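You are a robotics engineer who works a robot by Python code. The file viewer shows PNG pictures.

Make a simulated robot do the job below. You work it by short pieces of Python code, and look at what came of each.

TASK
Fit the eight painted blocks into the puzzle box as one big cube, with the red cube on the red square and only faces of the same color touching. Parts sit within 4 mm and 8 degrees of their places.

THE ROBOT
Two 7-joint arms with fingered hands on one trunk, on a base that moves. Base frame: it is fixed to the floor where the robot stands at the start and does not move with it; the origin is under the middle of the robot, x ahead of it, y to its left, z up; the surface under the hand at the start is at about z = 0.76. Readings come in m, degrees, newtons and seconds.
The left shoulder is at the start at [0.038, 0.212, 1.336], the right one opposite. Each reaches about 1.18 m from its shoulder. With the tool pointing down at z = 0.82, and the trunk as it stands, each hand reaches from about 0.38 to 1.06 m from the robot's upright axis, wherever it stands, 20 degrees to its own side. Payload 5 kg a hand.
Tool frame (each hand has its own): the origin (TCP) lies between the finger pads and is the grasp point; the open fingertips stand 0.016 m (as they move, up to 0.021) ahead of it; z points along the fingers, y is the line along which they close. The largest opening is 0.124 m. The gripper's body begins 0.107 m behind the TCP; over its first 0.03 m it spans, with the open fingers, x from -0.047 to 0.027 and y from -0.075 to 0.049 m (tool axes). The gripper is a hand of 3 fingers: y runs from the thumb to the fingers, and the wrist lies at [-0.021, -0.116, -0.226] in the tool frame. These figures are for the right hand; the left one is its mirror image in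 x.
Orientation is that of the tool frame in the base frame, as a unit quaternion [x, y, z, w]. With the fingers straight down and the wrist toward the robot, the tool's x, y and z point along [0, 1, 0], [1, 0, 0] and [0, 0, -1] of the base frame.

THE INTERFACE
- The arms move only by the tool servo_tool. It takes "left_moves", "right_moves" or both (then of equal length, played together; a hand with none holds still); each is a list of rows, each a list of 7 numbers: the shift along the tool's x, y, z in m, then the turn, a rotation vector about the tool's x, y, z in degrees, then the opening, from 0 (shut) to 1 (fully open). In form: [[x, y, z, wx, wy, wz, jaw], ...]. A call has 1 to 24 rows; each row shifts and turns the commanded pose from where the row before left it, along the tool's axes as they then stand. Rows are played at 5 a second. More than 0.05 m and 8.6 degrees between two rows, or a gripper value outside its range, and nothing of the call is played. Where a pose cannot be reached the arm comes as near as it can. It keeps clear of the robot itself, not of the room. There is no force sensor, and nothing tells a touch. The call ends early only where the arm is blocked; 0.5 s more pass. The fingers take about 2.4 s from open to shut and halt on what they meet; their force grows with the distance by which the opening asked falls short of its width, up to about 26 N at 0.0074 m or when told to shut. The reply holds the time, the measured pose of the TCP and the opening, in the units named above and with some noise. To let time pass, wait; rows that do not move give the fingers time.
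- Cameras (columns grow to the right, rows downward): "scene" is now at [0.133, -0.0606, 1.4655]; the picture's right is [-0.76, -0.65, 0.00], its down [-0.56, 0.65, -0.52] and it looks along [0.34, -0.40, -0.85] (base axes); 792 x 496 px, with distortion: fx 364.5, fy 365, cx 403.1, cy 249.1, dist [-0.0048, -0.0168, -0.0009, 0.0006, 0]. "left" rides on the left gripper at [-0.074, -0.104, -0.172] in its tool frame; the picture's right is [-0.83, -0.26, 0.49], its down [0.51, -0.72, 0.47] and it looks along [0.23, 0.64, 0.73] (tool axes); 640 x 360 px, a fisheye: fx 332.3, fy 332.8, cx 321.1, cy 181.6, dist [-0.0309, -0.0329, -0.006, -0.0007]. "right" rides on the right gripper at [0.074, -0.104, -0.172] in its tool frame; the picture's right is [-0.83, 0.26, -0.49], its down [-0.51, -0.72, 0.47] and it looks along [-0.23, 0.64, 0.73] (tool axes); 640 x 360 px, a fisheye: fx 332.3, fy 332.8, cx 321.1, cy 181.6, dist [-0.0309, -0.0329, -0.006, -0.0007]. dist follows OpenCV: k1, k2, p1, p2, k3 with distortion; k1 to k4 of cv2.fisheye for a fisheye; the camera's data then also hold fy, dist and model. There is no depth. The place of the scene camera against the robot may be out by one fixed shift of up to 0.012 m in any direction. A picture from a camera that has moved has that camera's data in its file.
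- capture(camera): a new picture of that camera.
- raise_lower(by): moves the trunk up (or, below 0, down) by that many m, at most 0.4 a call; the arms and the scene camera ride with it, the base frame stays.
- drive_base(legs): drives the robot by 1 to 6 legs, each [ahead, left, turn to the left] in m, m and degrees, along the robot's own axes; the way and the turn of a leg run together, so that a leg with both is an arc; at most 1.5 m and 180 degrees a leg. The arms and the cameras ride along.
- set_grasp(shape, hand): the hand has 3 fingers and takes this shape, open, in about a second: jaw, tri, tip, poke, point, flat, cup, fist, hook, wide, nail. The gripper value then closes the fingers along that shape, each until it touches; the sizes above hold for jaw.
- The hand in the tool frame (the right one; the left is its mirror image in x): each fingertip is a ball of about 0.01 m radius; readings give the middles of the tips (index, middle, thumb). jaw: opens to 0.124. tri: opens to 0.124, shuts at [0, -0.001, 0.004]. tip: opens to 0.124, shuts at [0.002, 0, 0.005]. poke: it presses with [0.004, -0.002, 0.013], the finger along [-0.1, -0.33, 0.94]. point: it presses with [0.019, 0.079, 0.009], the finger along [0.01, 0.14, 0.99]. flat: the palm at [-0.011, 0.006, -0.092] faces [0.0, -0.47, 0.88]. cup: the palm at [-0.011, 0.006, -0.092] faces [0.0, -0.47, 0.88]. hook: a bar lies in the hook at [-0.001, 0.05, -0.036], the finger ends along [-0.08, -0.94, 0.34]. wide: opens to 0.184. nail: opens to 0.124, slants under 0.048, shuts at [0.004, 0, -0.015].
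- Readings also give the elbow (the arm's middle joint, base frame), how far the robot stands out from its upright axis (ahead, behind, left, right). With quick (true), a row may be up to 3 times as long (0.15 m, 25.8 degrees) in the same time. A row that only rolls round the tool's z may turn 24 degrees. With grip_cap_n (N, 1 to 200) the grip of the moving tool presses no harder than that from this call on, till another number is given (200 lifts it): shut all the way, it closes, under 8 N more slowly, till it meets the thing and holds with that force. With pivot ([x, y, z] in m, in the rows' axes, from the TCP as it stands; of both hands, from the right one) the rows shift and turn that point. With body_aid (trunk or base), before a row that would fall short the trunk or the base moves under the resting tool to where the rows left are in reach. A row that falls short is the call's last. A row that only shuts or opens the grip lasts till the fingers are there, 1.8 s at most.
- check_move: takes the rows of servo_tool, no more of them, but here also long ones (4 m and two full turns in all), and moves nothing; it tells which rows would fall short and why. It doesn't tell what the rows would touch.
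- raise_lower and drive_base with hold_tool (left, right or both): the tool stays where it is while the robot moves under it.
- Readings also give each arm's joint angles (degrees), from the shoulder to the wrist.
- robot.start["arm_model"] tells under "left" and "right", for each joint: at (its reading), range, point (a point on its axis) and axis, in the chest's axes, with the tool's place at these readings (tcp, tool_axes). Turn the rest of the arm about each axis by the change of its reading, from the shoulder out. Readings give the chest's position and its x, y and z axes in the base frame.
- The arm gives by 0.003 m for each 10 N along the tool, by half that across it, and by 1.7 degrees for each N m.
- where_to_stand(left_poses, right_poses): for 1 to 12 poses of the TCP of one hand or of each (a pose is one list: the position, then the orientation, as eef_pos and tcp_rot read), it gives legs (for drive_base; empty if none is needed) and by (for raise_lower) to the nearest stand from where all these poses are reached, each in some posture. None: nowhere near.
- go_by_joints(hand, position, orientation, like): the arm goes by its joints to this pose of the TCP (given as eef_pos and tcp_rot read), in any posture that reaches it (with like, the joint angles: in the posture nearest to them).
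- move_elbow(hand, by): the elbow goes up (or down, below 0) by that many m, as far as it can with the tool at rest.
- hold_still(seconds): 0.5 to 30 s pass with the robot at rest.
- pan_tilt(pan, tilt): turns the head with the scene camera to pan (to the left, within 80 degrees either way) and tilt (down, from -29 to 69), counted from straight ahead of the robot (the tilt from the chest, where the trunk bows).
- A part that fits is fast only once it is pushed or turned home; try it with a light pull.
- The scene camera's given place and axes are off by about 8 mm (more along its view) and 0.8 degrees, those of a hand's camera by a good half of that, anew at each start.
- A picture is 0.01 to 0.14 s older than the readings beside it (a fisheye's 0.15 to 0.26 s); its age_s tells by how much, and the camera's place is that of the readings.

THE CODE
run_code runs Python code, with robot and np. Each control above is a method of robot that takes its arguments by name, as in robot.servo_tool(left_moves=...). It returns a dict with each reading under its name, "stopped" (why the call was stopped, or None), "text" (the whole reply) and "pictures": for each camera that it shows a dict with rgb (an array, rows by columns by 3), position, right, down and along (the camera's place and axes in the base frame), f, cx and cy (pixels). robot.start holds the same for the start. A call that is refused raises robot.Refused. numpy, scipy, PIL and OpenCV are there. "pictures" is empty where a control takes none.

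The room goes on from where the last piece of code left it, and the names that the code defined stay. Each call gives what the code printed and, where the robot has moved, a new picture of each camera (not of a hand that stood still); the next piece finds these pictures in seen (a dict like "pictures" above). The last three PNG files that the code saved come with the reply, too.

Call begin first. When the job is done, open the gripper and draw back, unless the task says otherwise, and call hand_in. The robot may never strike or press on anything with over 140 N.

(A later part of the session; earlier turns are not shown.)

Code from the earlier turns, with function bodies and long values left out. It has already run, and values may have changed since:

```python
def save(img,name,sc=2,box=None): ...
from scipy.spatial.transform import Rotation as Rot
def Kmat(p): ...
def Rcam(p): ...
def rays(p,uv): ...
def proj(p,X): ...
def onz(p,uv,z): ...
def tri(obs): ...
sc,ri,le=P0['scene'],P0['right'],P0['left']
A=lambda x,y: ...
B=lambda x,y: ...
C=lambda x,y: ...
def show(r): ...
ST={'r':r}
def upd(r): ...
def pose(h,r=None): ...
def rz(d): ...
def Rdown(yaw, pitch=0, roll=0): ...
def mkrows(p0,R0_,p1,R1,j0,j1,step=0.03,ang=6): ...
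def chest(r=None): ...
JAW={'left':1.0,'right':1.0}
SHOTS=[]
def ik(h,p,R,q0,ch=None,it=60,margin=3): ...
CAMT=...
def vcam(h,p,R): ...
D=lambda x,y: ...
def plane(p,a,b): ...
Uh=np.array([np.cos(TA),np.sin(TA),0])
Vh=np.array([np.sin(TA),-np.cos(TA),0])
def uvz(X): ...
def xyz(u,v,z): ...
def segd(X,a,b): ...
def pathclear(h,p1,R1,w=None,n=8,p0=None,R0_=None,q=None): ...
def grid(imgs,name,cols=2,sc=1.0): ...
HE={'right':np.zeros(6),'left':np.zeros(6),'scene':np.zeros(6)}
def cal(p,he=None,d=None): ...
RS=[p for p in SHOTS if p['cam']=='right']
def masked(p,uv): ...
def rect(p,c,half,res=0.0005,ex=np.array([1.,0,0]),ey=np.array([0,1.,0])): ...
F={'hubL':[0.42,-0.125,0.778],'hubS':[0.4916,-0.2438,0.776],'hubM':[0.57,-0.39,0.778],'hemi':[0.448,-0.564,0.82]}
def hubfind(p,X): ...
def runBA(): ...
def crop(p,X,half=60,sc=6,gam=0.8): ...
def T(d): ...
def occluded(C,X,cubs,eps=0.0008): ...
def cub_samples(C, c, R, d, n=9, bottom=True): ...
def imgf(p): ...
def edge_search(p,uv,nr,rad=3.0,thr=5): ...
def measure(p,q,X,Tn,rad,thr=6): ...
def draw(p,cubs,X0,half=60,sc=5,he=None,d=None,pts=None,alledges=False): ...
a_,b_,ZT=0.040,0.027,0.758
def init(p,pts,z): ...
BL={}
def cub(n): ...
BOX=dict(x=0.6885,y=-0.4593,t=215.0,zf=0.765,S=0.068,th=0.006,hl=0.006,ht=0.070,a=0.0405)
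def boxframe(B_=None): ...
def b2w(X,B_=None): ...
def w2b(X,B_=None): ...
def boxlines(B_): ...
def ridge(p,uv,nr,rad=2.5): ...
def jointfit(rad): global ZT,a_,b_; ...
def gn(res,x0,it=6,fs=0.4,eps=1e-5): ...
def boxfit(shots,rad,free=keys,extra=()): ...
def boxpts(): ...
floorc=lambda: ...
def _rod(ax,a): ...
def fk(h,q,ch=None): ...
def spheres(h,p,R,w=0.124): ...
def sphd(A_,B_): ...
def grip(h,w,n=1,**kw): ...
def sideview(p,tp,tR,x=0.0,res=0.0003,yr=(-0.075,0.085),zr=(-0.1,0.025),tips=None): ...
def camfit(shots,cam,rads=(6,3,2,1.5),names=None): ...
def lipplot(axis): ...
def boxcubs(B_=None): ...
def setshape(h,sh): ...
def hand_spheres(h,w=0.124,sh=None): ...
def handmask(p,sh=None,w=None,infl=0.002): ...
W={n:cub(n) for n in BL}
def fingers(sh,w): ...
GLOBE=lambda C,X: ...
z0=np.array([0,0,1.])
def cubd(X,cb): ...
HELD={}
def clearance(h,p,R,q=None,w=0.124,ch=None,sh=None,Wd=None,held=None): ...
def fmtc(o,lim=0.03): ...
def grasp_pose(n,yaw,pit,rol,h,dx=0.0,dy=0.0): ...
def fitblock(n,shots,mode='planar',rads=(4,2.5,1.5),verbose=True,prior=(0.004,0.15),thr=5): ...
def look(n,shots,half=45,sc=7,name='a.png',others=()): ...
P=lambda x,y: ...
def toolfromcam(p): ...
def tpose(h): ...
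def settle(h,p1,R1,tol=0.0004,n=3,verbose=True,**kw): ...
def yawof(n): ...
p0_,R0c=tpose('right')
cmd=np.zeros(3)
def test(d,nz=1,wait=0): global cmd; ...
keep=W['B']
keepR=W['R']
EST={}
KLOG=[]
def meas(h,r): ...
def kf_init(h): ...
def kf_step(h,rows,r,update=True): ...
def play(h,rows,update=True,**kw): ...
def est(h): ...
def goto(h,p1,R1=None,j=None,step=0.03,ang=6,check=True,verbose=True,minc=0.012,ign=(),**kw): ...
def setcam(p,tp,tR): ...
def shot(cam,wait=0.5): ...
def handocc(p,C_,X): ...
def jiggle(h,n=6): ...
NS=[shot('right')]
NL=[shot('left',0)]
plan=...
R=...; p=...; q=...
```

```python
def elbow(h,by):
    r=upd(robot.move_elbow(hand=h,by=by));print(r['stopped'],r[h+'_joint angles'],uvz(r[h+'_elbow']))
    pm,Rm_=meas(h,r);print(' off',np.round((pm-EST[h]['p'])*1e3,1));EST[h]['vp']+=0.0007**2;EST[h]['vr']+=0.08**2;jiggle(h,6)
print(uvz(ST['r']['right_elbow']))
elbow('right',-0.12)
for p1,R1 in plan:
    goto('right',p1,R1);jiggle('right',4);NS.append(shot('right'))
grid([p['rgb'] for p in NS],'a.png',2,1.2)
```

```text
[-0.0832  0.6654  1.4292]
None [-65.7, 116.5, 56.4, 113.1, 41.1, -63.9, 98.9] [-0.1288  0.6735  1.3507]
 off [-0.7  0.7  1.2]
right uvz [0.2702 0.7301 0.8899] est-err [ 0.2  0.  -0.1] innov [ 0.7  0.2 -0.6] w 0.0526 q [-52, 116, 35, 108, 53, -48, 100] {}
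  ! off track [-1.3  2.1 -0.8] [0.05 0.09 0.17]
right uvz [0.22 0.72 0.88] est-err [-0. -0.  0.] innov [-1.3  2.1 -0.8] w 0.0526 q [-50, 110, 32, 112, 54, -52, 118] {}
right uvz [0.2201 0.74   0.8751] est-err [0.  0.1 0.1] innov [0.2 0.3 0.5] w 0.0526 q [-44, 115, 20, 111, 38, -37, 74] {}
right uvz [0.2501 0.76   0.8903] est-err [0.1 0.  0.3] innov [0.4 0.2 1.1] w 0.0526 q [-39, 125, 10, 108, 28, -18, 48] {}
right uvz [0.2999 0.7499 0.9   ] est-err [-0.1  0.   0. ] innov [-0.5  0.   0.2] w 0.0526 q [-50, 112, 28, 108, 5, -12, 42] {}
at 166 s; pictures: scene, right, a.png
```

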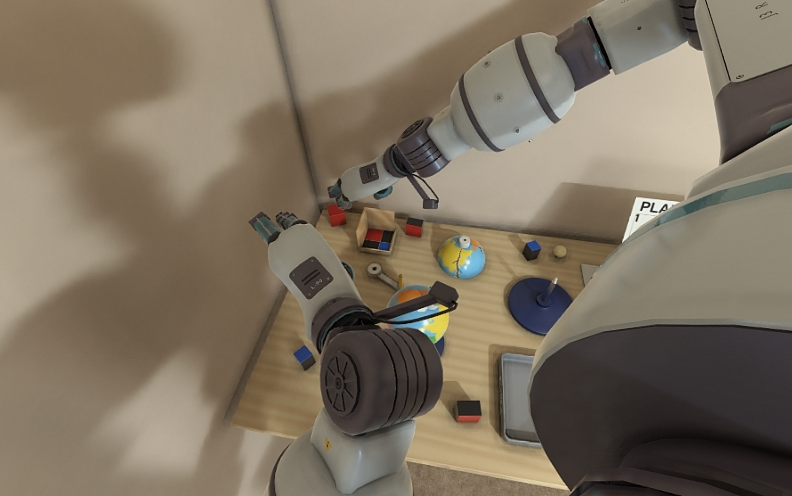

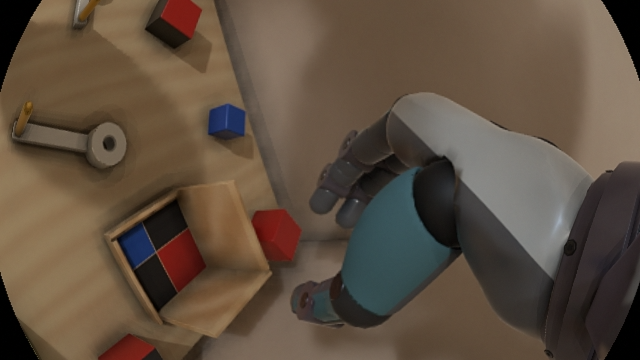

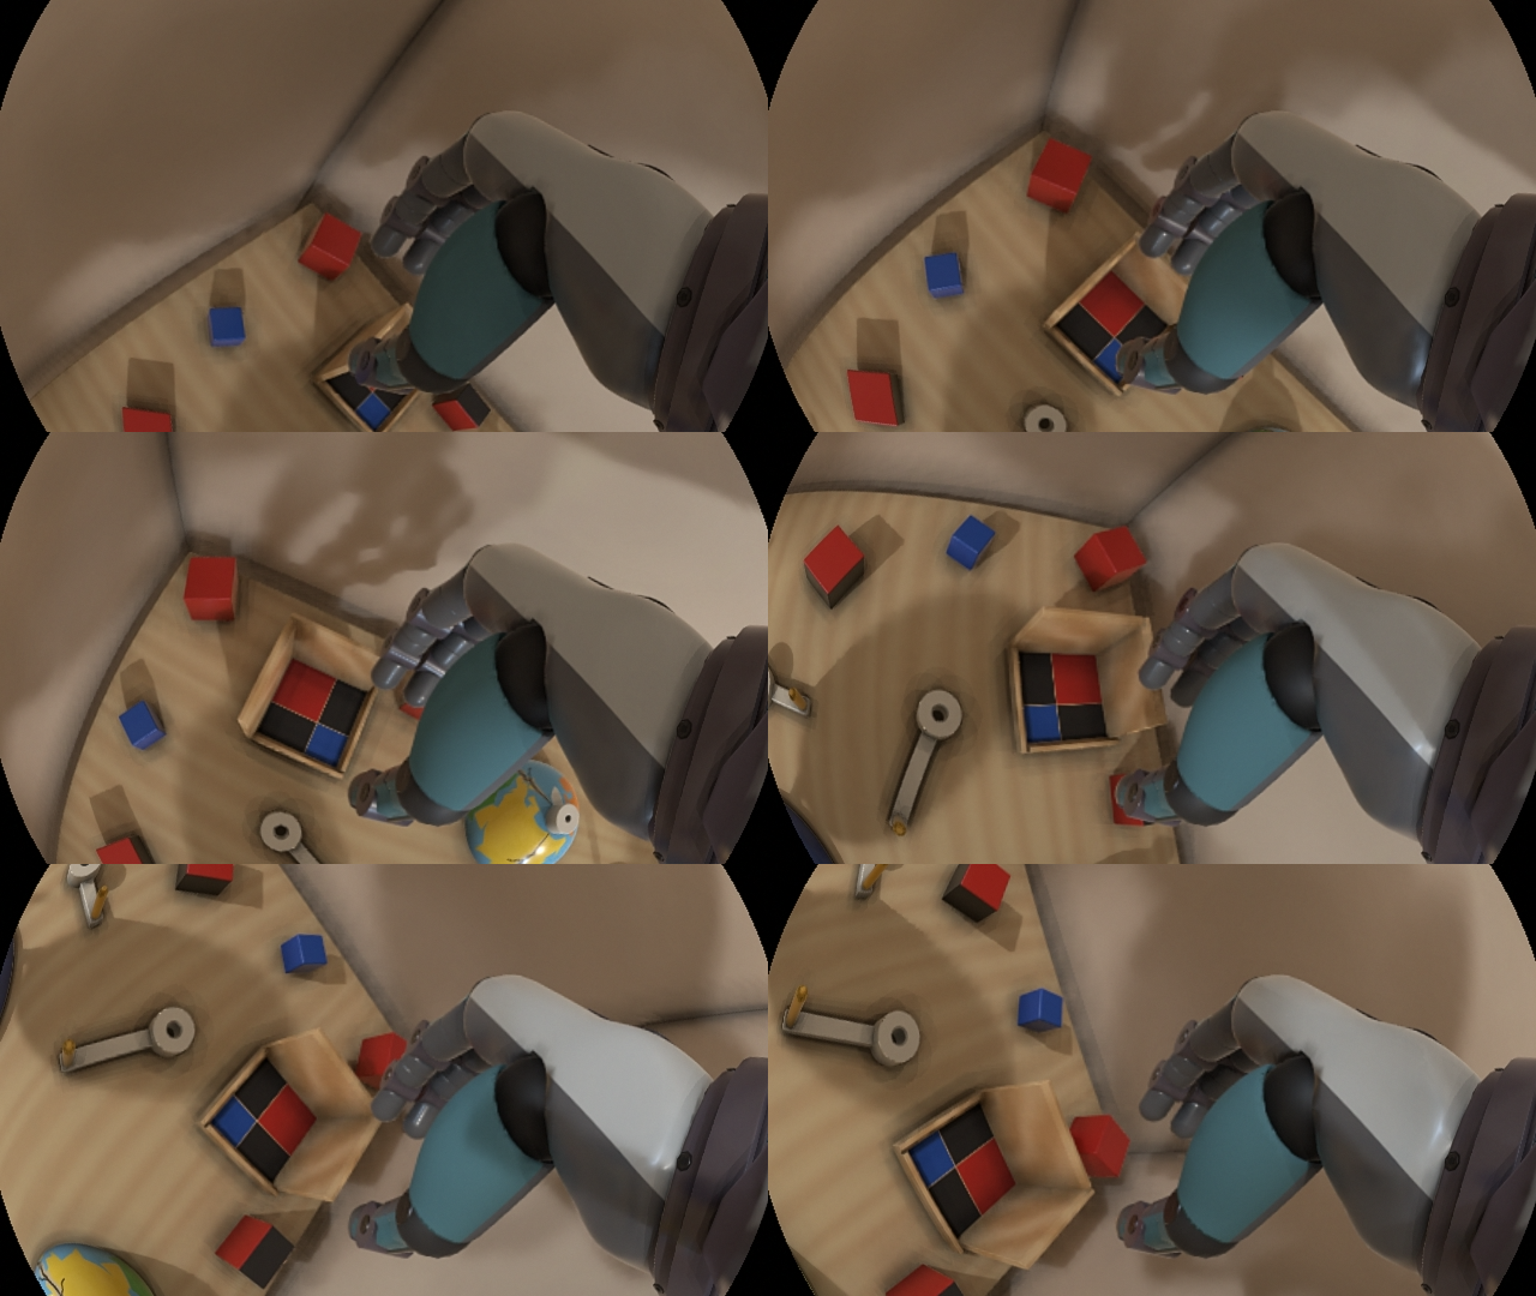

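```python
for p in RS+[le,SHOTS[14],SHOTS[15]]:
    if 'avg' in p: continue
    p2,R2=toolfromcam(p);setcam(p,(p['tp']+p2)/2,Rot.from_matrix(np.array([p['tR'],R2,R2])).mean().as_matrix());p['avg']=1;p['sd']=0.0005
BL['R2']=[W['R'][0][0],W['R'][0][1],yawof('R'),(a_,a_,a_)]
ALL=RS+NS;DS={p['id']:np.zeros(6) for p in ALL};BIAS=0.0
obs=[]
for p in ALL:
    for n,X in F.items():
        uv=hubfind(p,X)
        if uv is not None: obs.append((p,n,uv))
def jointfit(rad):
    global a_,b_,ZT,BIAS
    names=list(BL);E=[];EB=[];nb=len(names)
    for p in ALL:
        nm=[n for n in names if n!=('R2' if p['id']<20 else 'R')];allc=[cub(n) for n in nm]+boxcubs()
        q=cal(p,d=DS[p['id']]);C_=q['position']
        for n in nm:
            c,R,d=cub(n);sm=cub_samples(C_,c,R,d,5)
            if not sm: continue
            U=np.array([s[0] for s in sm]);ax=np.array([s[1] for s in sm]);sil=np.array([s[2] for s in sm]);X=c+(U*d/2)@R.T
            if ((X-C_)@q['along']).min()<0.05: continue
            uv,nr,ok=measure(p,q,X,R.T[ax],rad);ok&=~occluded(C_,X,allc)&~GLOBE(C_,X)
            sg=np.sign(((uv-proj(q,c))*nr).sum(1))*sil
            if ok.sum()>4: E.append((p,n,U[ok],uv[ok],nr[ok],np.where(U[ok][:,2]==-1,0.4,1.0),sg[ok]))
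        ts=np.linspace(0.1,0.9,9)
        for k in range(2):
            Xb=np.array([(BOX['a'],t*BOX['S'],0) if k==0 else (t*BOX['S'],BOX['a'],0) for t in ts if abs(t-0.6)>0.05]);X=b2w(Xb);uv=proj(q,X)
            t=proj(q,X+boxframe()[1][:,1-k]*0.001)-uv;t/=np.linalg.norm(t,axis=1)[:,None];nr=np.c_[-t[:,1],t[:,0]]
            off,ok=ridge(p,uv,nr);ok&=~masked(p,uv)&~occluded(C_,X,allc)
            if ok.sum()>2: EB.append((p,k,Xb[ok],(uv+nr*off[:,None])[ok],nr[ok]))
    hn=list(F);ids=list(DS);sdp=np.array([[p['sd']+0.00005] for p in ALL])
    def unpack(x):
        i=10+3*nb;return x[:6],*x[6:10],x[10:i].reshape(nb,3),x[i:i+12].reshape(4,3),x[i+12:i+16],x[i+16:].reshape(-1,6)
    def res(x):
        he,a,b,zt,bias,bl,hb,bx,ds=unpack(x);Q={p['id']:cal(p,he,ds[ids.index(p['id'])]) for p in ALL};o=[]
        for p,n,U,uv,nr,w,sg in E:
            k=names.index(n);d=np.where(np.array(BL[n][3])>0.033,a,b);X=np.array([bl[k,0],bl[k,1],zt+d[2]/2])+(U*d/2)@_rod(z0,bl[k,2]).T
            o.append((((proj(Q[p['id']],X)-uv)*nr).sum(1)+sg*bias*1e3)*w)
        B2=dict(BOX,x=bx[0],y=bx[1],t=np.degrees(bx[2]),zf=bx[3])
        for p,k,Xb,uv,nr in EB: o.append(((proj(Q[p['id']],b2w(Xb,B2))-uv)*nr).sum(1))
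        for p,n,uv in obs: o.append((proj(Q[p['id']],hb[hn.index(n)])[0]-uv)*1.5)
        o+= [he[:3]/0.005*0.4,he[3:]/0.01*0.4]+[(ds[:,:3]/sdp).ravel()*0.25,(ds[:,3:]/(sdp*1.7)).ravel()*0.25]*6
        return np.concatenate(o)
    x0=np.r_[HE['right'],a_,b_,ZT,BIAS,np.array([[BL[n][0],BL[n][1],np.radians(BL[n][2])] for n in names]).ravel(),np.concatenate([F[n] for n in hn]),BOX['x'],BOX['y'],np.radians(BOX['t']),BOX['zf'],np.concatenate([DS[i] for i in ids])]
    o=gn(res,x0,3)
    he,a_,b_,ZT,BIAS,bl,hb,bx,ds=unpack(o.x);HE['right']=he.copy()
    for k,n in enumerate(names): BL[n]=[bl[k,0],bl[k,1],np.degrees(bl[k,2]),tuple(np.where(np.array(BL[n][3])>0.033,a_,b_))]
    for k,n in enumerate(hn):F[n]=hb[k]
    for k,i in enumerate(ids):DS[i]=ds[k]
    BOX.update(x=bx[0],y=bx[1],t=np.degrees(bx[2]),zf=bx[3])
    print('n',len(o.fun),'med',np.median(np.abs(o.fun[:-len(ids)*36])),'he',he[:3]*1e3,np.degrees(he[3:]),'a,b,zt,bias',np.round([a_*1e3,b_*1e3,ZT*1e3,BIAS*1e3],2),'sd',np.round(o.sd[:10]*1e3,2))
for rad in(2.5,2,1.5): jointfit(rad)
for p in ALL: i=p['id'];print(i,np.round(DS[i][:3]*1e3,2),np.round(np.degrees(DS[i][3:]),3))
print(BOX)
for n in BL: print(n,np.round(BL[n][:3],4))
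```

```text
n 3782 med 0.17730958108782469 he [ 0.714   0.36   -9.3852] [0.3019 0.1267 0.0507] a,b,zt,bias [ 41.16  26.91 759.49  -0.05] sd [0.3  0.21 0.36 0.54 0.45 0.48 0.08 0.08 0.5  0.04]
n 3814 med 0.1785279049838781 he [ 0.6846  0.342  -9.3824] [0.2978 0.128  0.0521] a,b,zt,bias [ 41.19  26.95 759.46  -0.07] sd [0.3  0.21 0.36 0.54 0.45 0.49 0.08 0.08 0.5  0.04]
n 3808 med 0.1740541718468649 he [ 0.6867  0.3685 -9.3781] [0.3026 0.1301 0.0513] a,b,zt,bias [ 41.16  26.92 759.52  -0.06] sd [0.3  0.21 0.36 0.54 0.44 0.49 0.08 0.08 0.5  0.04]
0 [-0.01  0.06 -0.13] [-0.008  0.013  0.034]
1 [ 0.14 -0.5  -0.11] [-0.048 -0.012 -0.011]
2 [-0.19 -0.01  0.15] [ 0.004  0.018 -0.013]
3 [0.27 0.33 0.02] [ 0.021 -0.043  0.045]
4 [ 0.07 -0.16  0.79] [-0.    -0.025  0.014]
5 [-0.35 -0.47  0.55] [-0.024 -0.003 -0.022]
6 [ 0.76 -0.06 -0.12] [-0.024 -0.047  0.023]
7 [ 0.1  -0.3  -0.73] [-0.02   0.011 -0.022]
8 [-0.36 -0.23 -0.26] [-0.019  0.014  0.024]
9 [-0.17  0.03 -0.12] [ 0.02  -0.01  -0.038]
10 [-0.45 -0.2  -0.31] [-0.008  0.03  -0.005]
11 [0.1  0.31 0.05] [ 0.013 -0.018  0.019]
12 [-0.27 -0.4  -0.28] [-0.03   0.023 -0.005]
13 [ 0.64 -0.08 -0.02] [-0.007 -0.021 -0.032]
60 [ 0.15 -0.04  0.06] [-0.006 -0.008  0.003]
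62 [-0.24  0.07 -0.13] [0.003 0.011 0.01 ]
63 [0.16 0.18 0.06] [ 0.007 -0.011  0.014]
64 [ 0.34 -0.13  0.02] [ 0.    -0.009 -0.035]
65 [-0.49  0.17 -0.08] [0.008 0.016 0.006]
66 [-0.06  0.05  0.17] [ 0.009 -0.006 -0.011]
{'x': np.float64(0.6896490605942553), 'y': np.float64(-0.4607236683807398), 't': np.float64(215.0536059219196), 'zf': np.float64(0.7678843078962279), 'S': 0.0706, 'th': 0.006331316004601053, 'hl': 0.008, 'ht': 0.07095838497682322, 'a': 0.04235719383199133}
R [  0.7373  -0.3865 -30.3372]
B [  0.6986  -0.3165 -86.8147]
F [  0.6034  -0.2382 -94.773 ]
Q1 [ 0.5007 -0.1242 -1.109 ]
Q2 [   0.331    -0.6932 -115.3525]
P1 [   0.5948   -0.5421 -148.9509]
P2 [   0.2028   -0.2774 -135.625 ]
Q3 [  0.066   -0.5711 118.4273]
R2 [  0.777   -0.4249 -29.0496]
at 166 s; pictures: none, as the robot has not moved
```

```python
def boxlines(B_):
    S_,th,hl,ht,a=B_['S'],B_['th'],B_['hl'],B_['ht'],B_['a']
    return np.array([[(0,0,0),(0,S_,0)],[(0,0,0),(S_,0,0)],[(-th,-th,ht),(-th,S_+th,ht)],[(-th,-th,ht),(S_,-th,ht)]],float)
def boxfit(shots,rad,free=('x','y','t','zf','th','ht','a'),extra=(),apply=True,useds=True):
    EB=[];allc=boxcubs()+list(extra)
    for p in shots:
        q=cal(p,d=DS.get(p['id']) if useds else None);C_=q['position'];L=boxlines(BOX);ts=np.linspace(0.1,0.9,9)[:,None]
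        for k,(l0,l1) in enumerate(L):
            Xb=l0+(l1-l0)*ts;X=b2w(Xb);tn=b2w(l1)-b2w(l0);tn/=np.linalg.norm(tn)
            uv,nr,ok=measure(p,q,X,np.tile(tn,(len(X),1)),rad,4);ok&=~occluded(C_,X,allc,0.0001)&~handocc(p,C_,X)
            if ok.sum()>3: EB.append((q,k,ts[ok],uv[ok],nr[ok]))
        for k in range(2):
            tt=ts[np.abs(ts[:,0]-0.6)>0.05]
            Xb=np.array([(BOX['a'],t*BOX['S'],0) if k==0 else (t*BOX['S'],BOX['a'],0) for t in tt[:,0]]);X=b2w(Xb);uv=proj(q,X)
            t=proj(q,X+boxframe()[1][:,1-k]*0.001)-uv;t/=np.linalg.norm(t,axis=1)[:,None];nr=np.c_[-t[:,1],t[:,0]]
            off,ok=ridge(p,uv,nr);ok&=~masked(p,uv)&~occluded(C_,X,allc)&~handocc(p,C_,X)
            if ok.sum()>2: EB.append((q,4+k,tt[ok],(uv+nr*off[:,None])[ok],nr[ok]))
    sc_=np.array([0.01745 if k=='t' else 1 for k in free]);x0=np.array([BOX[k] for k in free])*sc_
    def res(x):
        B2=dict(BOX,**dict(zip(free,x/sc_)));L=np.r_[boxlines(B2),[[(B2['a'],0,0),(B2['a'],B2['S'],0)],[(0,B2['a'],0),(B2['S'],B2['a'],0)]]]
        return np.concatenate([((proj(q,b2w(L[k][0]+(L[k][1]-L[k][0])*t,B2))-uv)*nr).sum(1) for q,k,t,uv,nr in EB]+[(x-x0)/0.01])
    o=gn(res,x0,3);new=dict(zip(free,map(float,o.x/sc_)))
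    print(' box d(mm,deg)',{k:round((new[k]-BOX[k])*(1 if k=='t' else 1e3),2) for k in free},'med %.2f'%np.median(np.abs(o.fun)),np.round(o.sd*1e3,2),np.bincount([e[1] for e in EB]))
    if apply: BOX.update(new)
for rad in(2,1.5): boxfit(ALL,rad)
print(BOX,uvz(b2w([0,0,0])))
for n,k in dict(R='R2',B='B',F='F',Q1='Q1',Q2='Q2',Q3='Q3',Pa='P1',Pb='P2').items(): W[n]=cub(k)
camfit([NL[0],le,SHOTS[14]],'left',(2,1.5),['B','F','Q1','P1'])
ims=[draw(p,boxcubs()+[floorc(),W['R']],b2w([0.02,0.03,0.02]),80,4,d=DS[p['id']]) for p in NS[2:]];grid(ims,'a.png',2)
qr=ST['r']['right_joint angles']
for pit,rol in((0,-32),(0,-35),(0,-38)):
    p,R=grasp_pose('R',yawof('R')+90,pit,rol,ZT+0.028);q,e=ik('right',p,R,qr);print(pit,rol,np.round(q),round(e,4),fmtc(clearance('right',p,R,q,0.052,sh='tip')))
```

```text
box d(mm,deg) {'x': np.float64(0.05), 'y': np.float64(-0.04), 't': np.float64(-0.06), 'zf': np.float64(-0.62), 'th': 0.17, 'ht': -0.4, 'a': -0.13} med 0.16 [0.09 0.06 1.   0.13 0.08 0.16 0.05] [15 14 17 11 16 16]
 box d(mm,deg) {'x': 0.0, 'y': 0.0, 't': -0.0, 'zf': -0.01, 'th': -0.0, 'ht': 0.0, 'a': -0.0} med 0.16 [0.09 0.06 0.99 0.13 0.08 0.16 0.05] [15 15 17 11 16 16]
{'x': 0.68969670149662, 'y': -0.46076606739977355, 't': 214.9968737143254, 'zf': 0.7672548821670087, 'S': 0.0706, 'th': 0.0064985296488157505, 'hl': 0.008, 'ht': 0.07056248571992732, 'a': 0.042225081246043815} [0.3007 0.773  0.7673]
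9 0.21546343734271164 [ 0.5192  2.5059 -1.7828] [-0.2221 -0.1119  0.5222]
8 0.19970614703324396 [ 0.2236  2.2955 -1.3248] [-0.229  -0.0581  0.5475]
0 -32 [-63. 138.  18.  84. -76. -19. 144.] 0.0 {'R': 5.3, 'boxL': 13.4, 'wallB': 14.1, 'table': 18.0, 'boxF': 19.3, 'wallL': 23.2}
0 -35 [-63. 139.  17.  85. -68. -22. 134.] 0.0 {'R': 5.3, 'boxL': 11.1, 'boxF': 17.1, 'table': 18.0, 'wallB': 21.2, 'wallL': 23.5}
0 -38 [-63. 140.  16.  86. -61. -25. 127.] 0.0 {'R': 5.3, 'boxL': 8.8, 'boxF': 15.2, 'table': 18.0, 'wallB': 21.3, 'wallL': 23.8}
at 166 s; pictures: a.png
```

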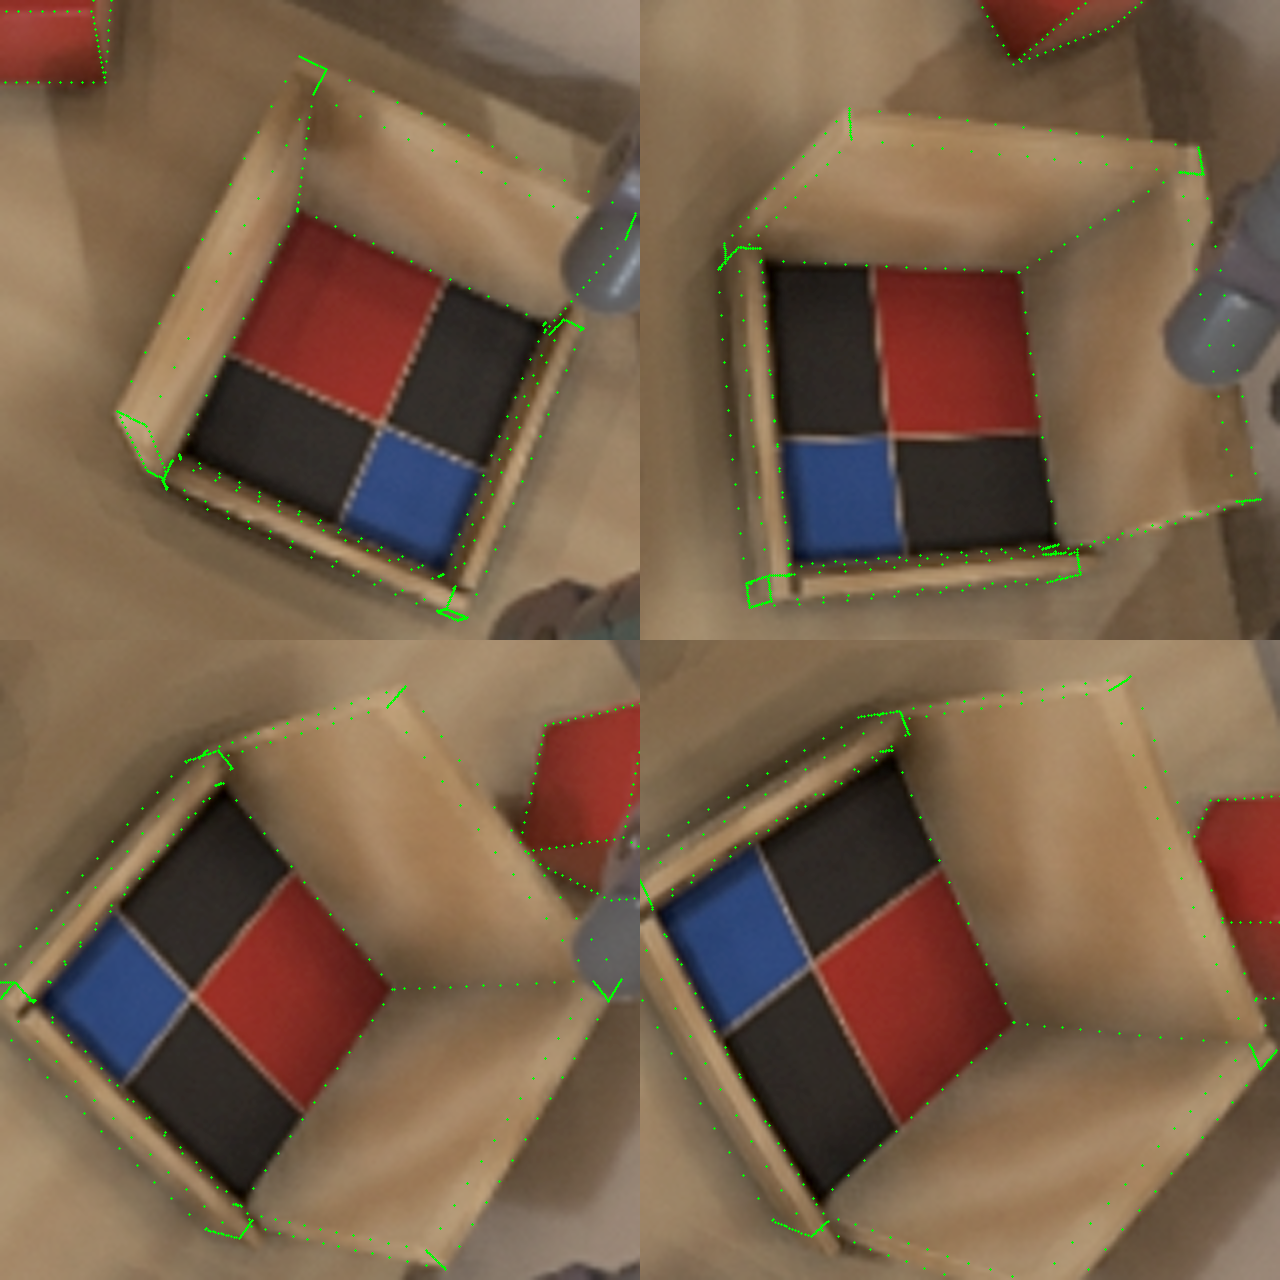

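```python
setshape('right','tip');grip('right',0.053,2)
pg,Rg=grasp_pose('R',yawof('R')+90,0,-35,ZT+0.028)
goto('right',pg+[0,0,0.085]-Vh*0.015,Rg,step=0.012,ang=3)
goto('right',pg+[0,0,0.035],Rg,step=0.012,ang=3);jiggle('right',4)
sr=shot('right');sl=shot('left',0);fitblock('R',[sr]);look('R',[sr,sl])
```

```text
right uvz [0.3919 0.7768 0.876 ] est-err [ 0.1 -0.1  0.2] innov [ 0.8 -0.4  1.1] w 0.0536 q [-62, 122, 39, 94, 5, -6, 46] {}
right uvz [0.3918 0.7918 0.8259] est-err [ 0.1 -0.1  0.1] innov [ 0.6 -0.4  0.3] w 0.0536 q [-66, 126, 36, 88, -51, -7, 104] {'R': 17.3}
 fit R n [61] med 0.32 shift mm [-0.1  0.2  0. ] rot [0. 0. 0.] sd [0.13 0.06 0.22]
at 175 s; pictures: scene, right, a.png
```

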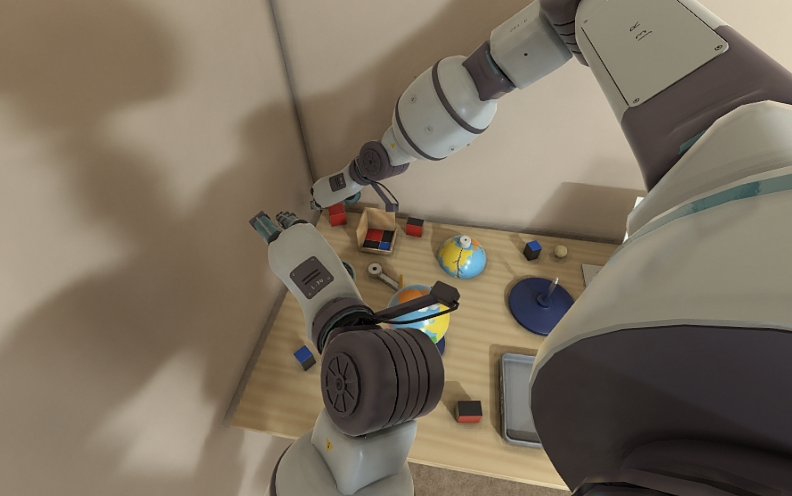

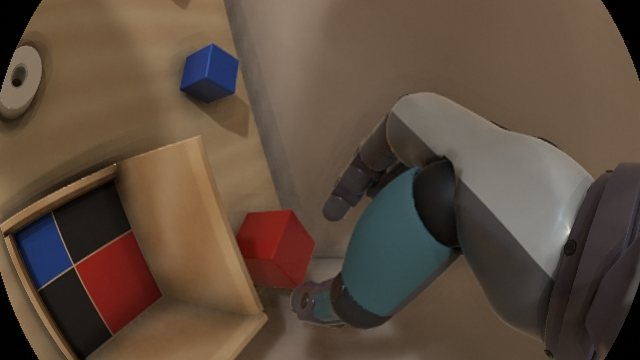

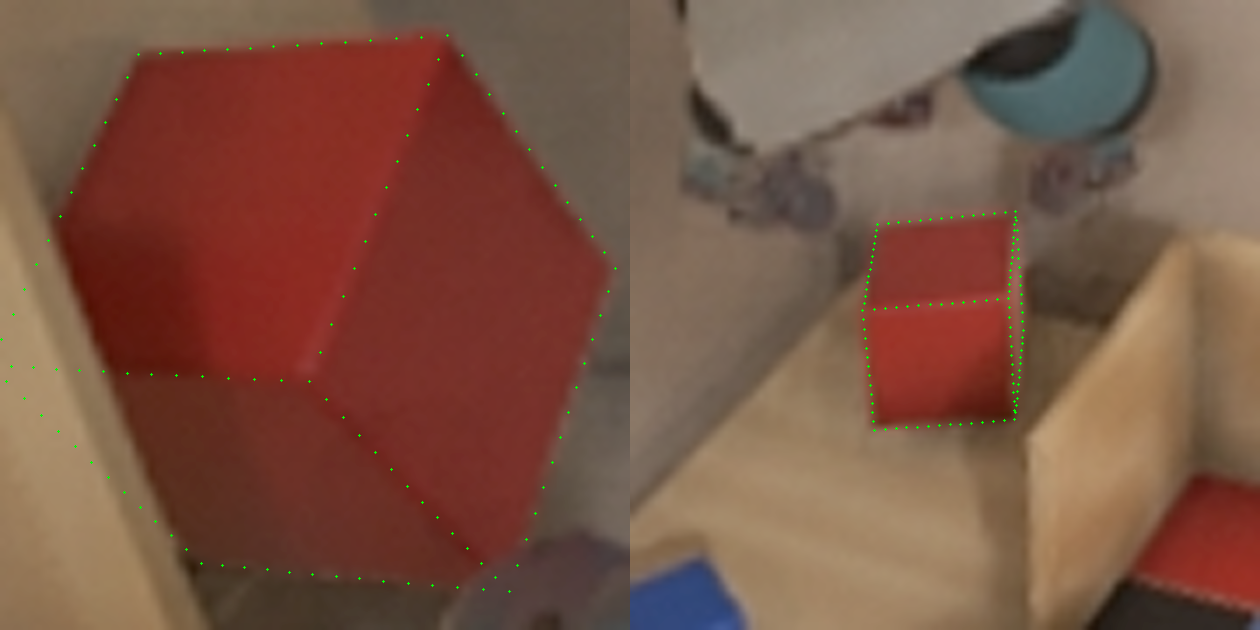

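```python
pg,Rg=grasp_pose('R',yawof('R')+90,0,-35,ZT+0.028)
goto('right',pg,Rg,step=0.005,ang=3,minc=0.008,ign=('R',))
sr=shot('right');fitblock('R',[sr])
r=grip('right',0,2,grip_cap_n=10);print(r['right_width'],r['right_fingertips'])
sr2=shot('right');sl=shot('left',0);fitblock('R',[sr2],'full');look('R',[sr,sr2,sl])
```

```text
right uvz [0.392  0.7914 0.7909] est-err [0.1 0.1 0.1] innov [1.1 1.  0.5] w 0.0536 q [-66, 133, 27, 85, -66, -16, 125] {'R': 5.9, 'boxL': 11.2, 'boxF': 17.3, 'table': 18.1}
 fit R n [16] med 0.13 shift mm [2.1 0.5 0. ] rot [0.  0.  0.8] sd [0.18 0.15 0.93]
0.0393 [[0.0014, 0.0281, 0.0045], [-0.0124, -0.0054, -0.0669], [0.0008, -0.0302, 0.003]]
 fit R n [13] med 0.11 shift mm [-3.7  0.2  0.4] rot [3.8 1.1 3.3] sd [4.41 1.2  2.38 1.39 0.48 1.99]
at 180 s; pictures: scene, right, a.png
```

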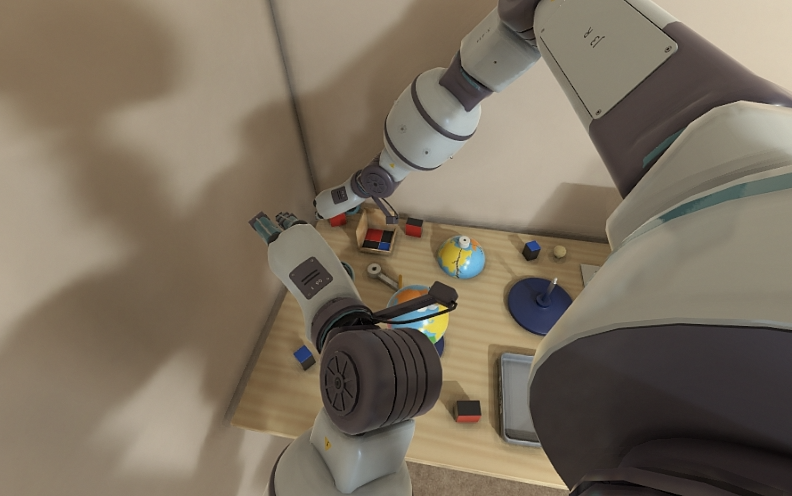

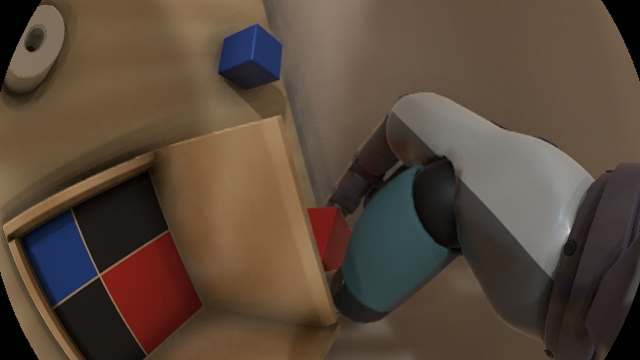

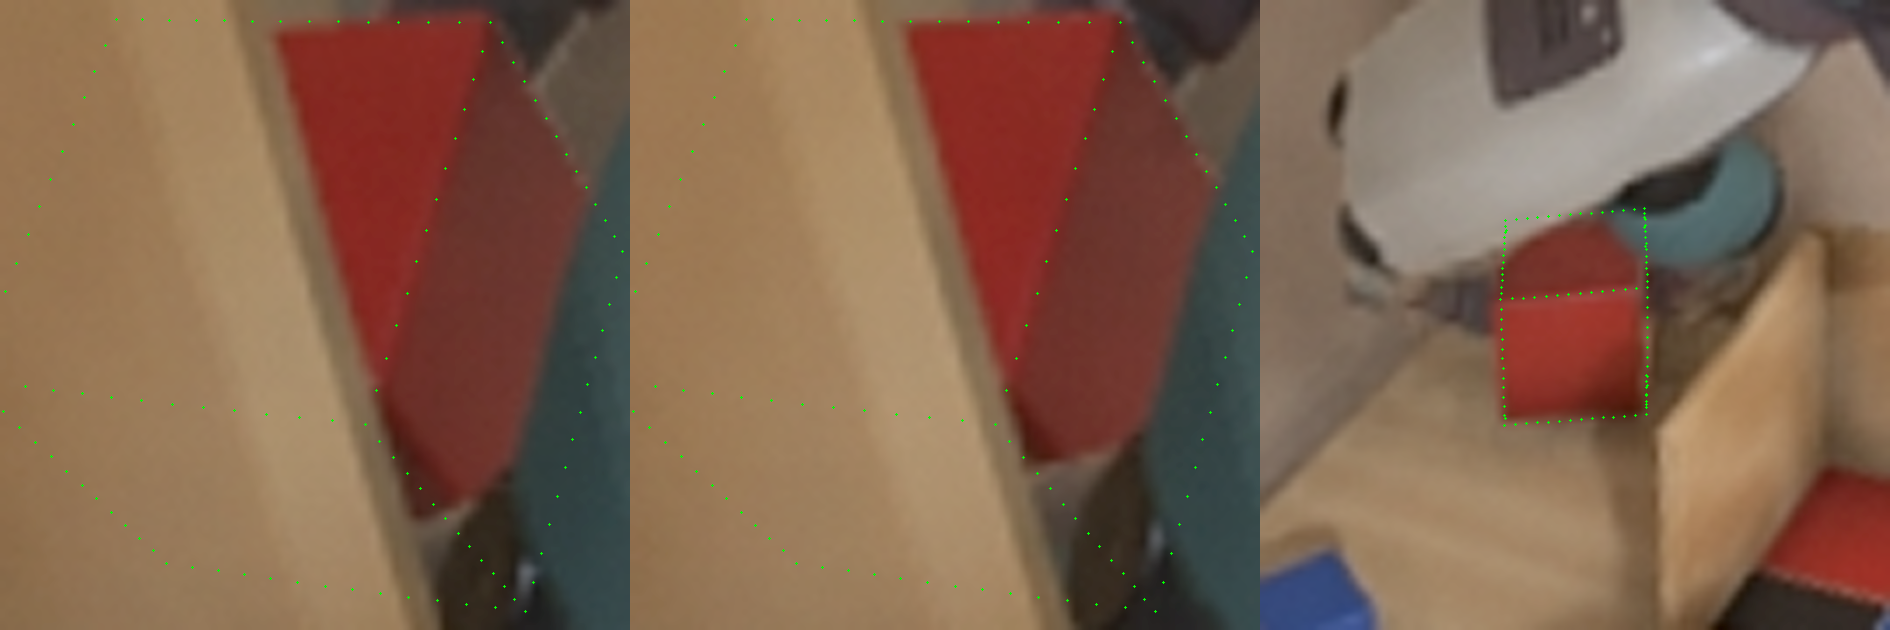

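```python
def hold(n):
    p,R=est('right');c,Rb,d=W[n];HELD['right']=(n,R.T@(c-p),R.T@Rb)
def sync():
    if HELD.get('right'):
        n,c,Rb=HELD['right'];p,R=est('right');W[n]=(p+R@c,R@Rb,W[n][2])
def inhand(shots,rads=(4,2.5,1.5),**kw):
    sync();n=HELD['right'][0];fitblock(n,shots,'full',rads,**kw);hold(n)
    Rb=W[n][1];k=np.abs(Rb[2]).argmax();up=Rb[:,k]*np.sign(Rb[2,k]);print('  in tool',np.round(HELD['right'][1]*1e3,1),'up vec (deg) U,V',np.round(np.degrees([up@Uh,up@Vh]),1))
W['R']=cub('R2');hold('R')
goto('right',pg+[0,0,0.035],Rg,step=0.006,minc=0.008,ign=('table',))
goto('right',pg+[0,0,0.10]-Vh*0.03,Rg,step=0.012)
sr=shot('right');sl=shot('left',0);inhand([sr]);look('R',[sr,sl],55,6)
```

```text
right uvz [0.3919 0.7914 0.8257] est-err [ 0.   0.1 -0. ] innov [ 0.1  0.6 -0.3] w 0.0393 q [-62, 132, 25, 88, -63, -14, 122] {'wallB': 18.8}
right uvz [0.3917 0.7612 0.8909] est-err [-0.2  0.1  0.1] innov [-1.3  0.5  0.4] w 0.0393 q [-49, 135, 15, 98, -52, -16, 116] {}
 fit R n [44] med 0.13 shift mm [ 1.1  1.1 -0.1] rot [-0.3  0.1  0.4] sd [0.49 0.12 0.35 0.29 0.28 0.26]
  in tool [ 3.9  1.2 10.5] up vec (deg) U,V [ 0.2 -0.2]
at 184 s; pictures: scene, right, a.png
```

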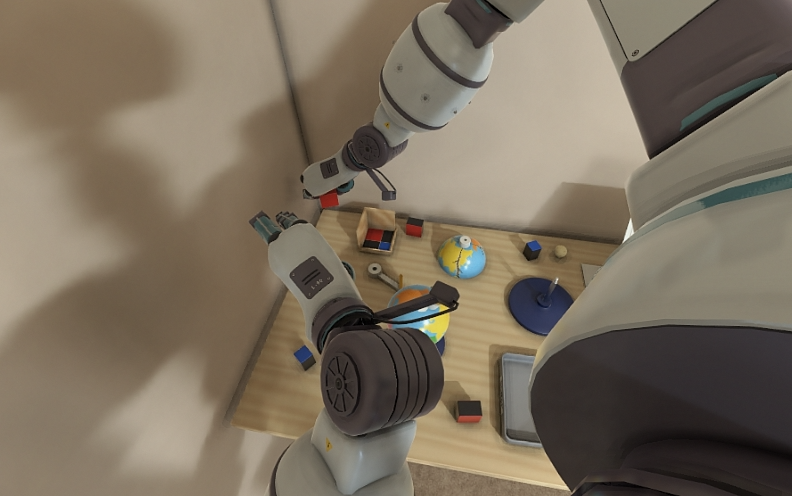

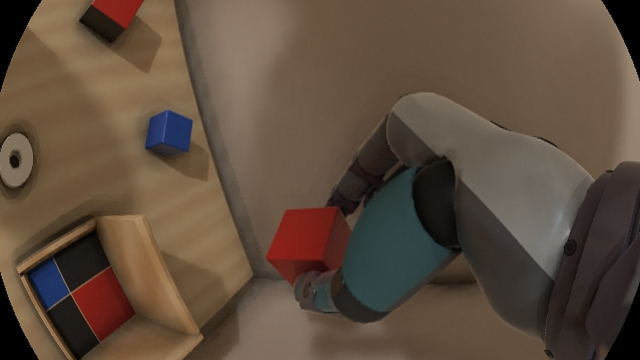

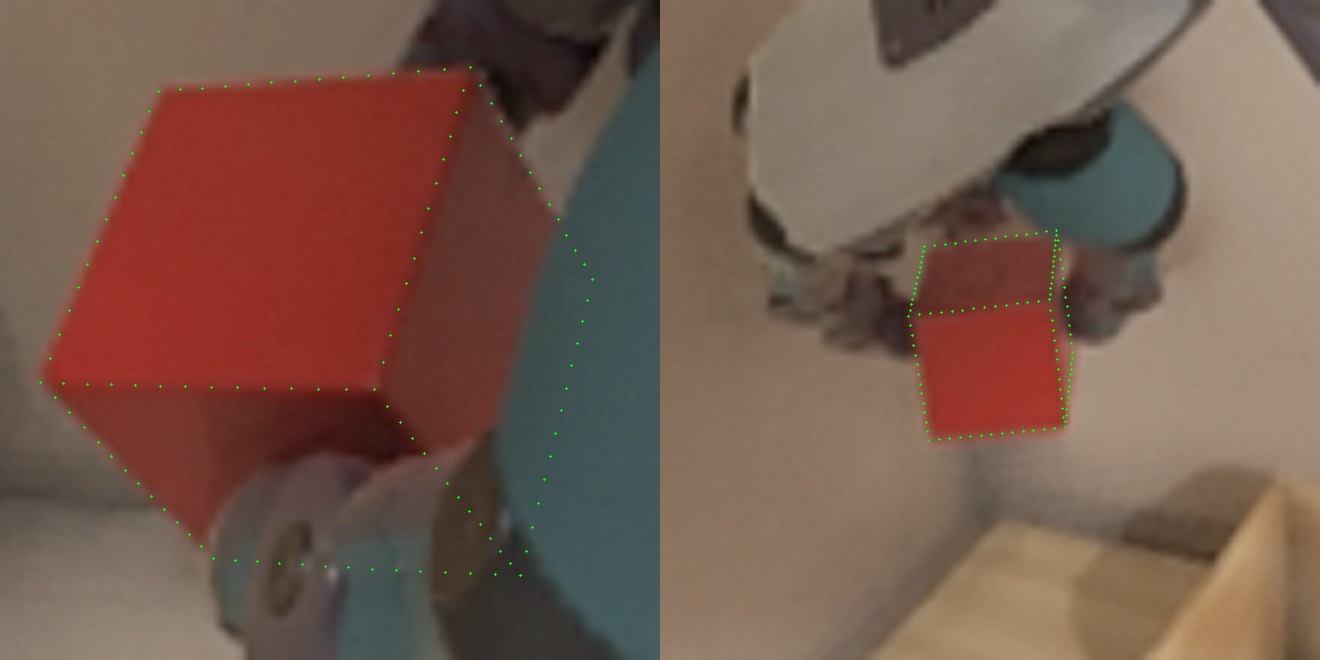

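```python
def boxaxes():
    o,M=boxframe();return M[:,0],M[:,1]
def align_block(n,Rt=None):
    # nearest box-aligned orientation of block n, given that the tool would have orientation Rt
    Rb=W[n][1] if Rt is None else Rt@HELD['right'][2];Bx=rz(BOX['t']);A_=Bx.T@Rb;Q=np.zeros((3,3))
    for j in range(3): i=np.abs(A_[:,j]).argmax();Q[i,j]=np.sign(A_[i,j])
    assert abs(np.linalg.det(Q)-1)<1e-6
    return Bx@Q
def place_pose(Rt,Xr,Yc,zb,phi=0.0):
    # tool pose that puts the held block with its right bottom edge at X=Xr, centre Y=Yc, height zb, left side raised by phi
    n,c,Rh=HELD['right'];Rb=align_block(n,Rt);ex,ey=boxaxes();d=W[n][2];dx=np.abs(ex@Rb)@d;dz=np.abs(Rb[2])@d
    piv=b2w([Xr,Yc,zb]);cc=piv-ex*dx/2+z0*dz/2;T_=_rod(np.cross(-ex,z0),np.radians(phi))
    cc=piv+T_@(cc-piv);Rb=T_@Rb;R=Rb@Rh.T
    return cc-R@c,R
qr=ST['r']['right_joint angles']
for Yc in(0.023,0.035):
  for phi in(0,6,10,14):
    p,R=place_pose(Rdown(35,0,-35),0.068,Yc,0.0005,phi);q,e=ik('right',p,R,qr)
    o=clearance('right',p,R,q,0.040);o2=clearance('right',p,R,q,0.047,held=False);o2.pop('R')
    print(Yc,phi,np.round(q),round(e,4),fmtc(o),'| open',fmtc(o2,0.012))
```

```text
0.023 0 [-54. 140.   2. 108. -22. -45. 112.] 0.0001 {'boxL': -12.4, 'boxF': 2.4, 'lipR': 5.6, 'table': 8.2, 'Pa': 24.5} | open {'boxL': -13.5, 'lipR': 11.6}
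0.023 6 [-55. 134.   5. 108. -29. -48. 113.] 0.0001 {'boxL': -5.5, 'boxF': 2.4, 'lipR': 5.6, 'table': 8.2, 'Pa': 22.5, 'globe': 27.0} | open {'boxL': -6.5, 'lipR': 10.6}
0.023 10 [-57. 129.   7. 108. -34. -49. 114.] 0.0001 {'boxL': 0.4, 'boxF': 2.4, 'lipR': 5.6, 'table': 8.2, 'Pa': 21.3, 'globe': 25.4} | open {'boxL': -0.7, 'lipR': 10.1}
0.023 14 [-58. 126.  10. 108. -39. -50. 115.] 0.0001 {'boxF': 2.4, 'lipR': 5.6, 'boxL': 5.8, 'table': 8.2, 'Pa': 20.2, 'globe': 24.8} | open {'boxL': 4.8, 'lipR': 9.6}
0.035 0 [-54. 141.   2. 110. -21. -46. 112.] 0.0 {'boxL': -12.4, 'lipR': 5.6, 'table': 8.2, 'boxF': 14.4, 'lipN': 18.0, 'globe': 20.1} | open {'boxL': -13.5, 'lipR': 11.6}
0.035 6 [-55. 134.   5. 110. -28. -49. 112.] 0.0001 {'boxL': -5.5, 'lipR': 5.6, 'table': 8.2, 'boxF': 14.4, 'globe': 15.5, 'lipN': 18.0} | open {'boxL': -6.5, 'lipR': 10.6}
0.035 10 [-57. 130.   7. 110. -33. -51. 113.] 0.0001 {'boxL': 0.4, 'lipR': 5.6, 'table': 8.2, 'globe': 13.8, 'boxF': 14.4, 'lipN': 18.0} | open {'boxL': -0.7, 'lipR': 10.1}
0.035 14 [-58. 126.   9. 110. -38. -52. 114.] 0.0002 {'lipR': 5.6, 'boxL': 5.8, 'table': 8.2, 'globe': 13.1, 'boxF': 14.4, 'lipN': 18.0, 'Pa': 29.8} | open {'boxL': 4.8, 'lipR': 9.6}
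at 184 s; pictures: none, as the robot has not moved
```

```python
pp,Rp=place_pose(Rdown(35,0,-35),0.068,0.0235,0.0,15)
goto('right',pp+[0,0,0.095],Rp,step=0.015,ang=3)
goto('right',pp+[0,0,0.025],Rp,step=0.01,minc=0.002);jiggle('right',4)
sr=shot('right');sl=shot('left',0);inhand([sr]);boxfit([sr],2,('x','y','t'),extra=[W['R']],apply=False)
grid([draw(p,boxcubs()+[floorc(),W['R']],b2w([0.04,0.03,0.04]),h_,s_) for p,h_,s_ in((sr,100,4),(sl,50,8))],'a.png',2)
```

```text
right uvz [0.2431 0.7469 0.8976] est-err [-0.  -0.3  0. ] innov [-0. -1.  0.] w 0.0393 q [-40, 123, 0, 116, -36, -46, 111] {}
right uvz [0.2432 0.7463 0.8272] est-err [-0.2  0.3 -0.4] innov [-0.7  1.  -1.7] w 0.0393 q [-56, 124, 9, 110, -39, -50, 114] {'boxF': 3.2, 'boxL': 11.2, 'lipR': 17.5}
 fit R n [41] med 0.17 shift mm [ 0.1  0.2 -0.3] rot [1.5 1.2 0.1] sd [0.6  0.13 0.29 0.36 0.28 0.31]
  in tool [ 4.1  1.3 10.7] up vec (deg) U,V [-14.7   1.8]
 box d(mm,deg) {'x': 0.41, 'y': -0.62, 't': -0.14} med 0.20 [0.16 0.25 3.51] [1 1 1 0 1 1]
at 192 s; pictures: scene, right, a.png
```

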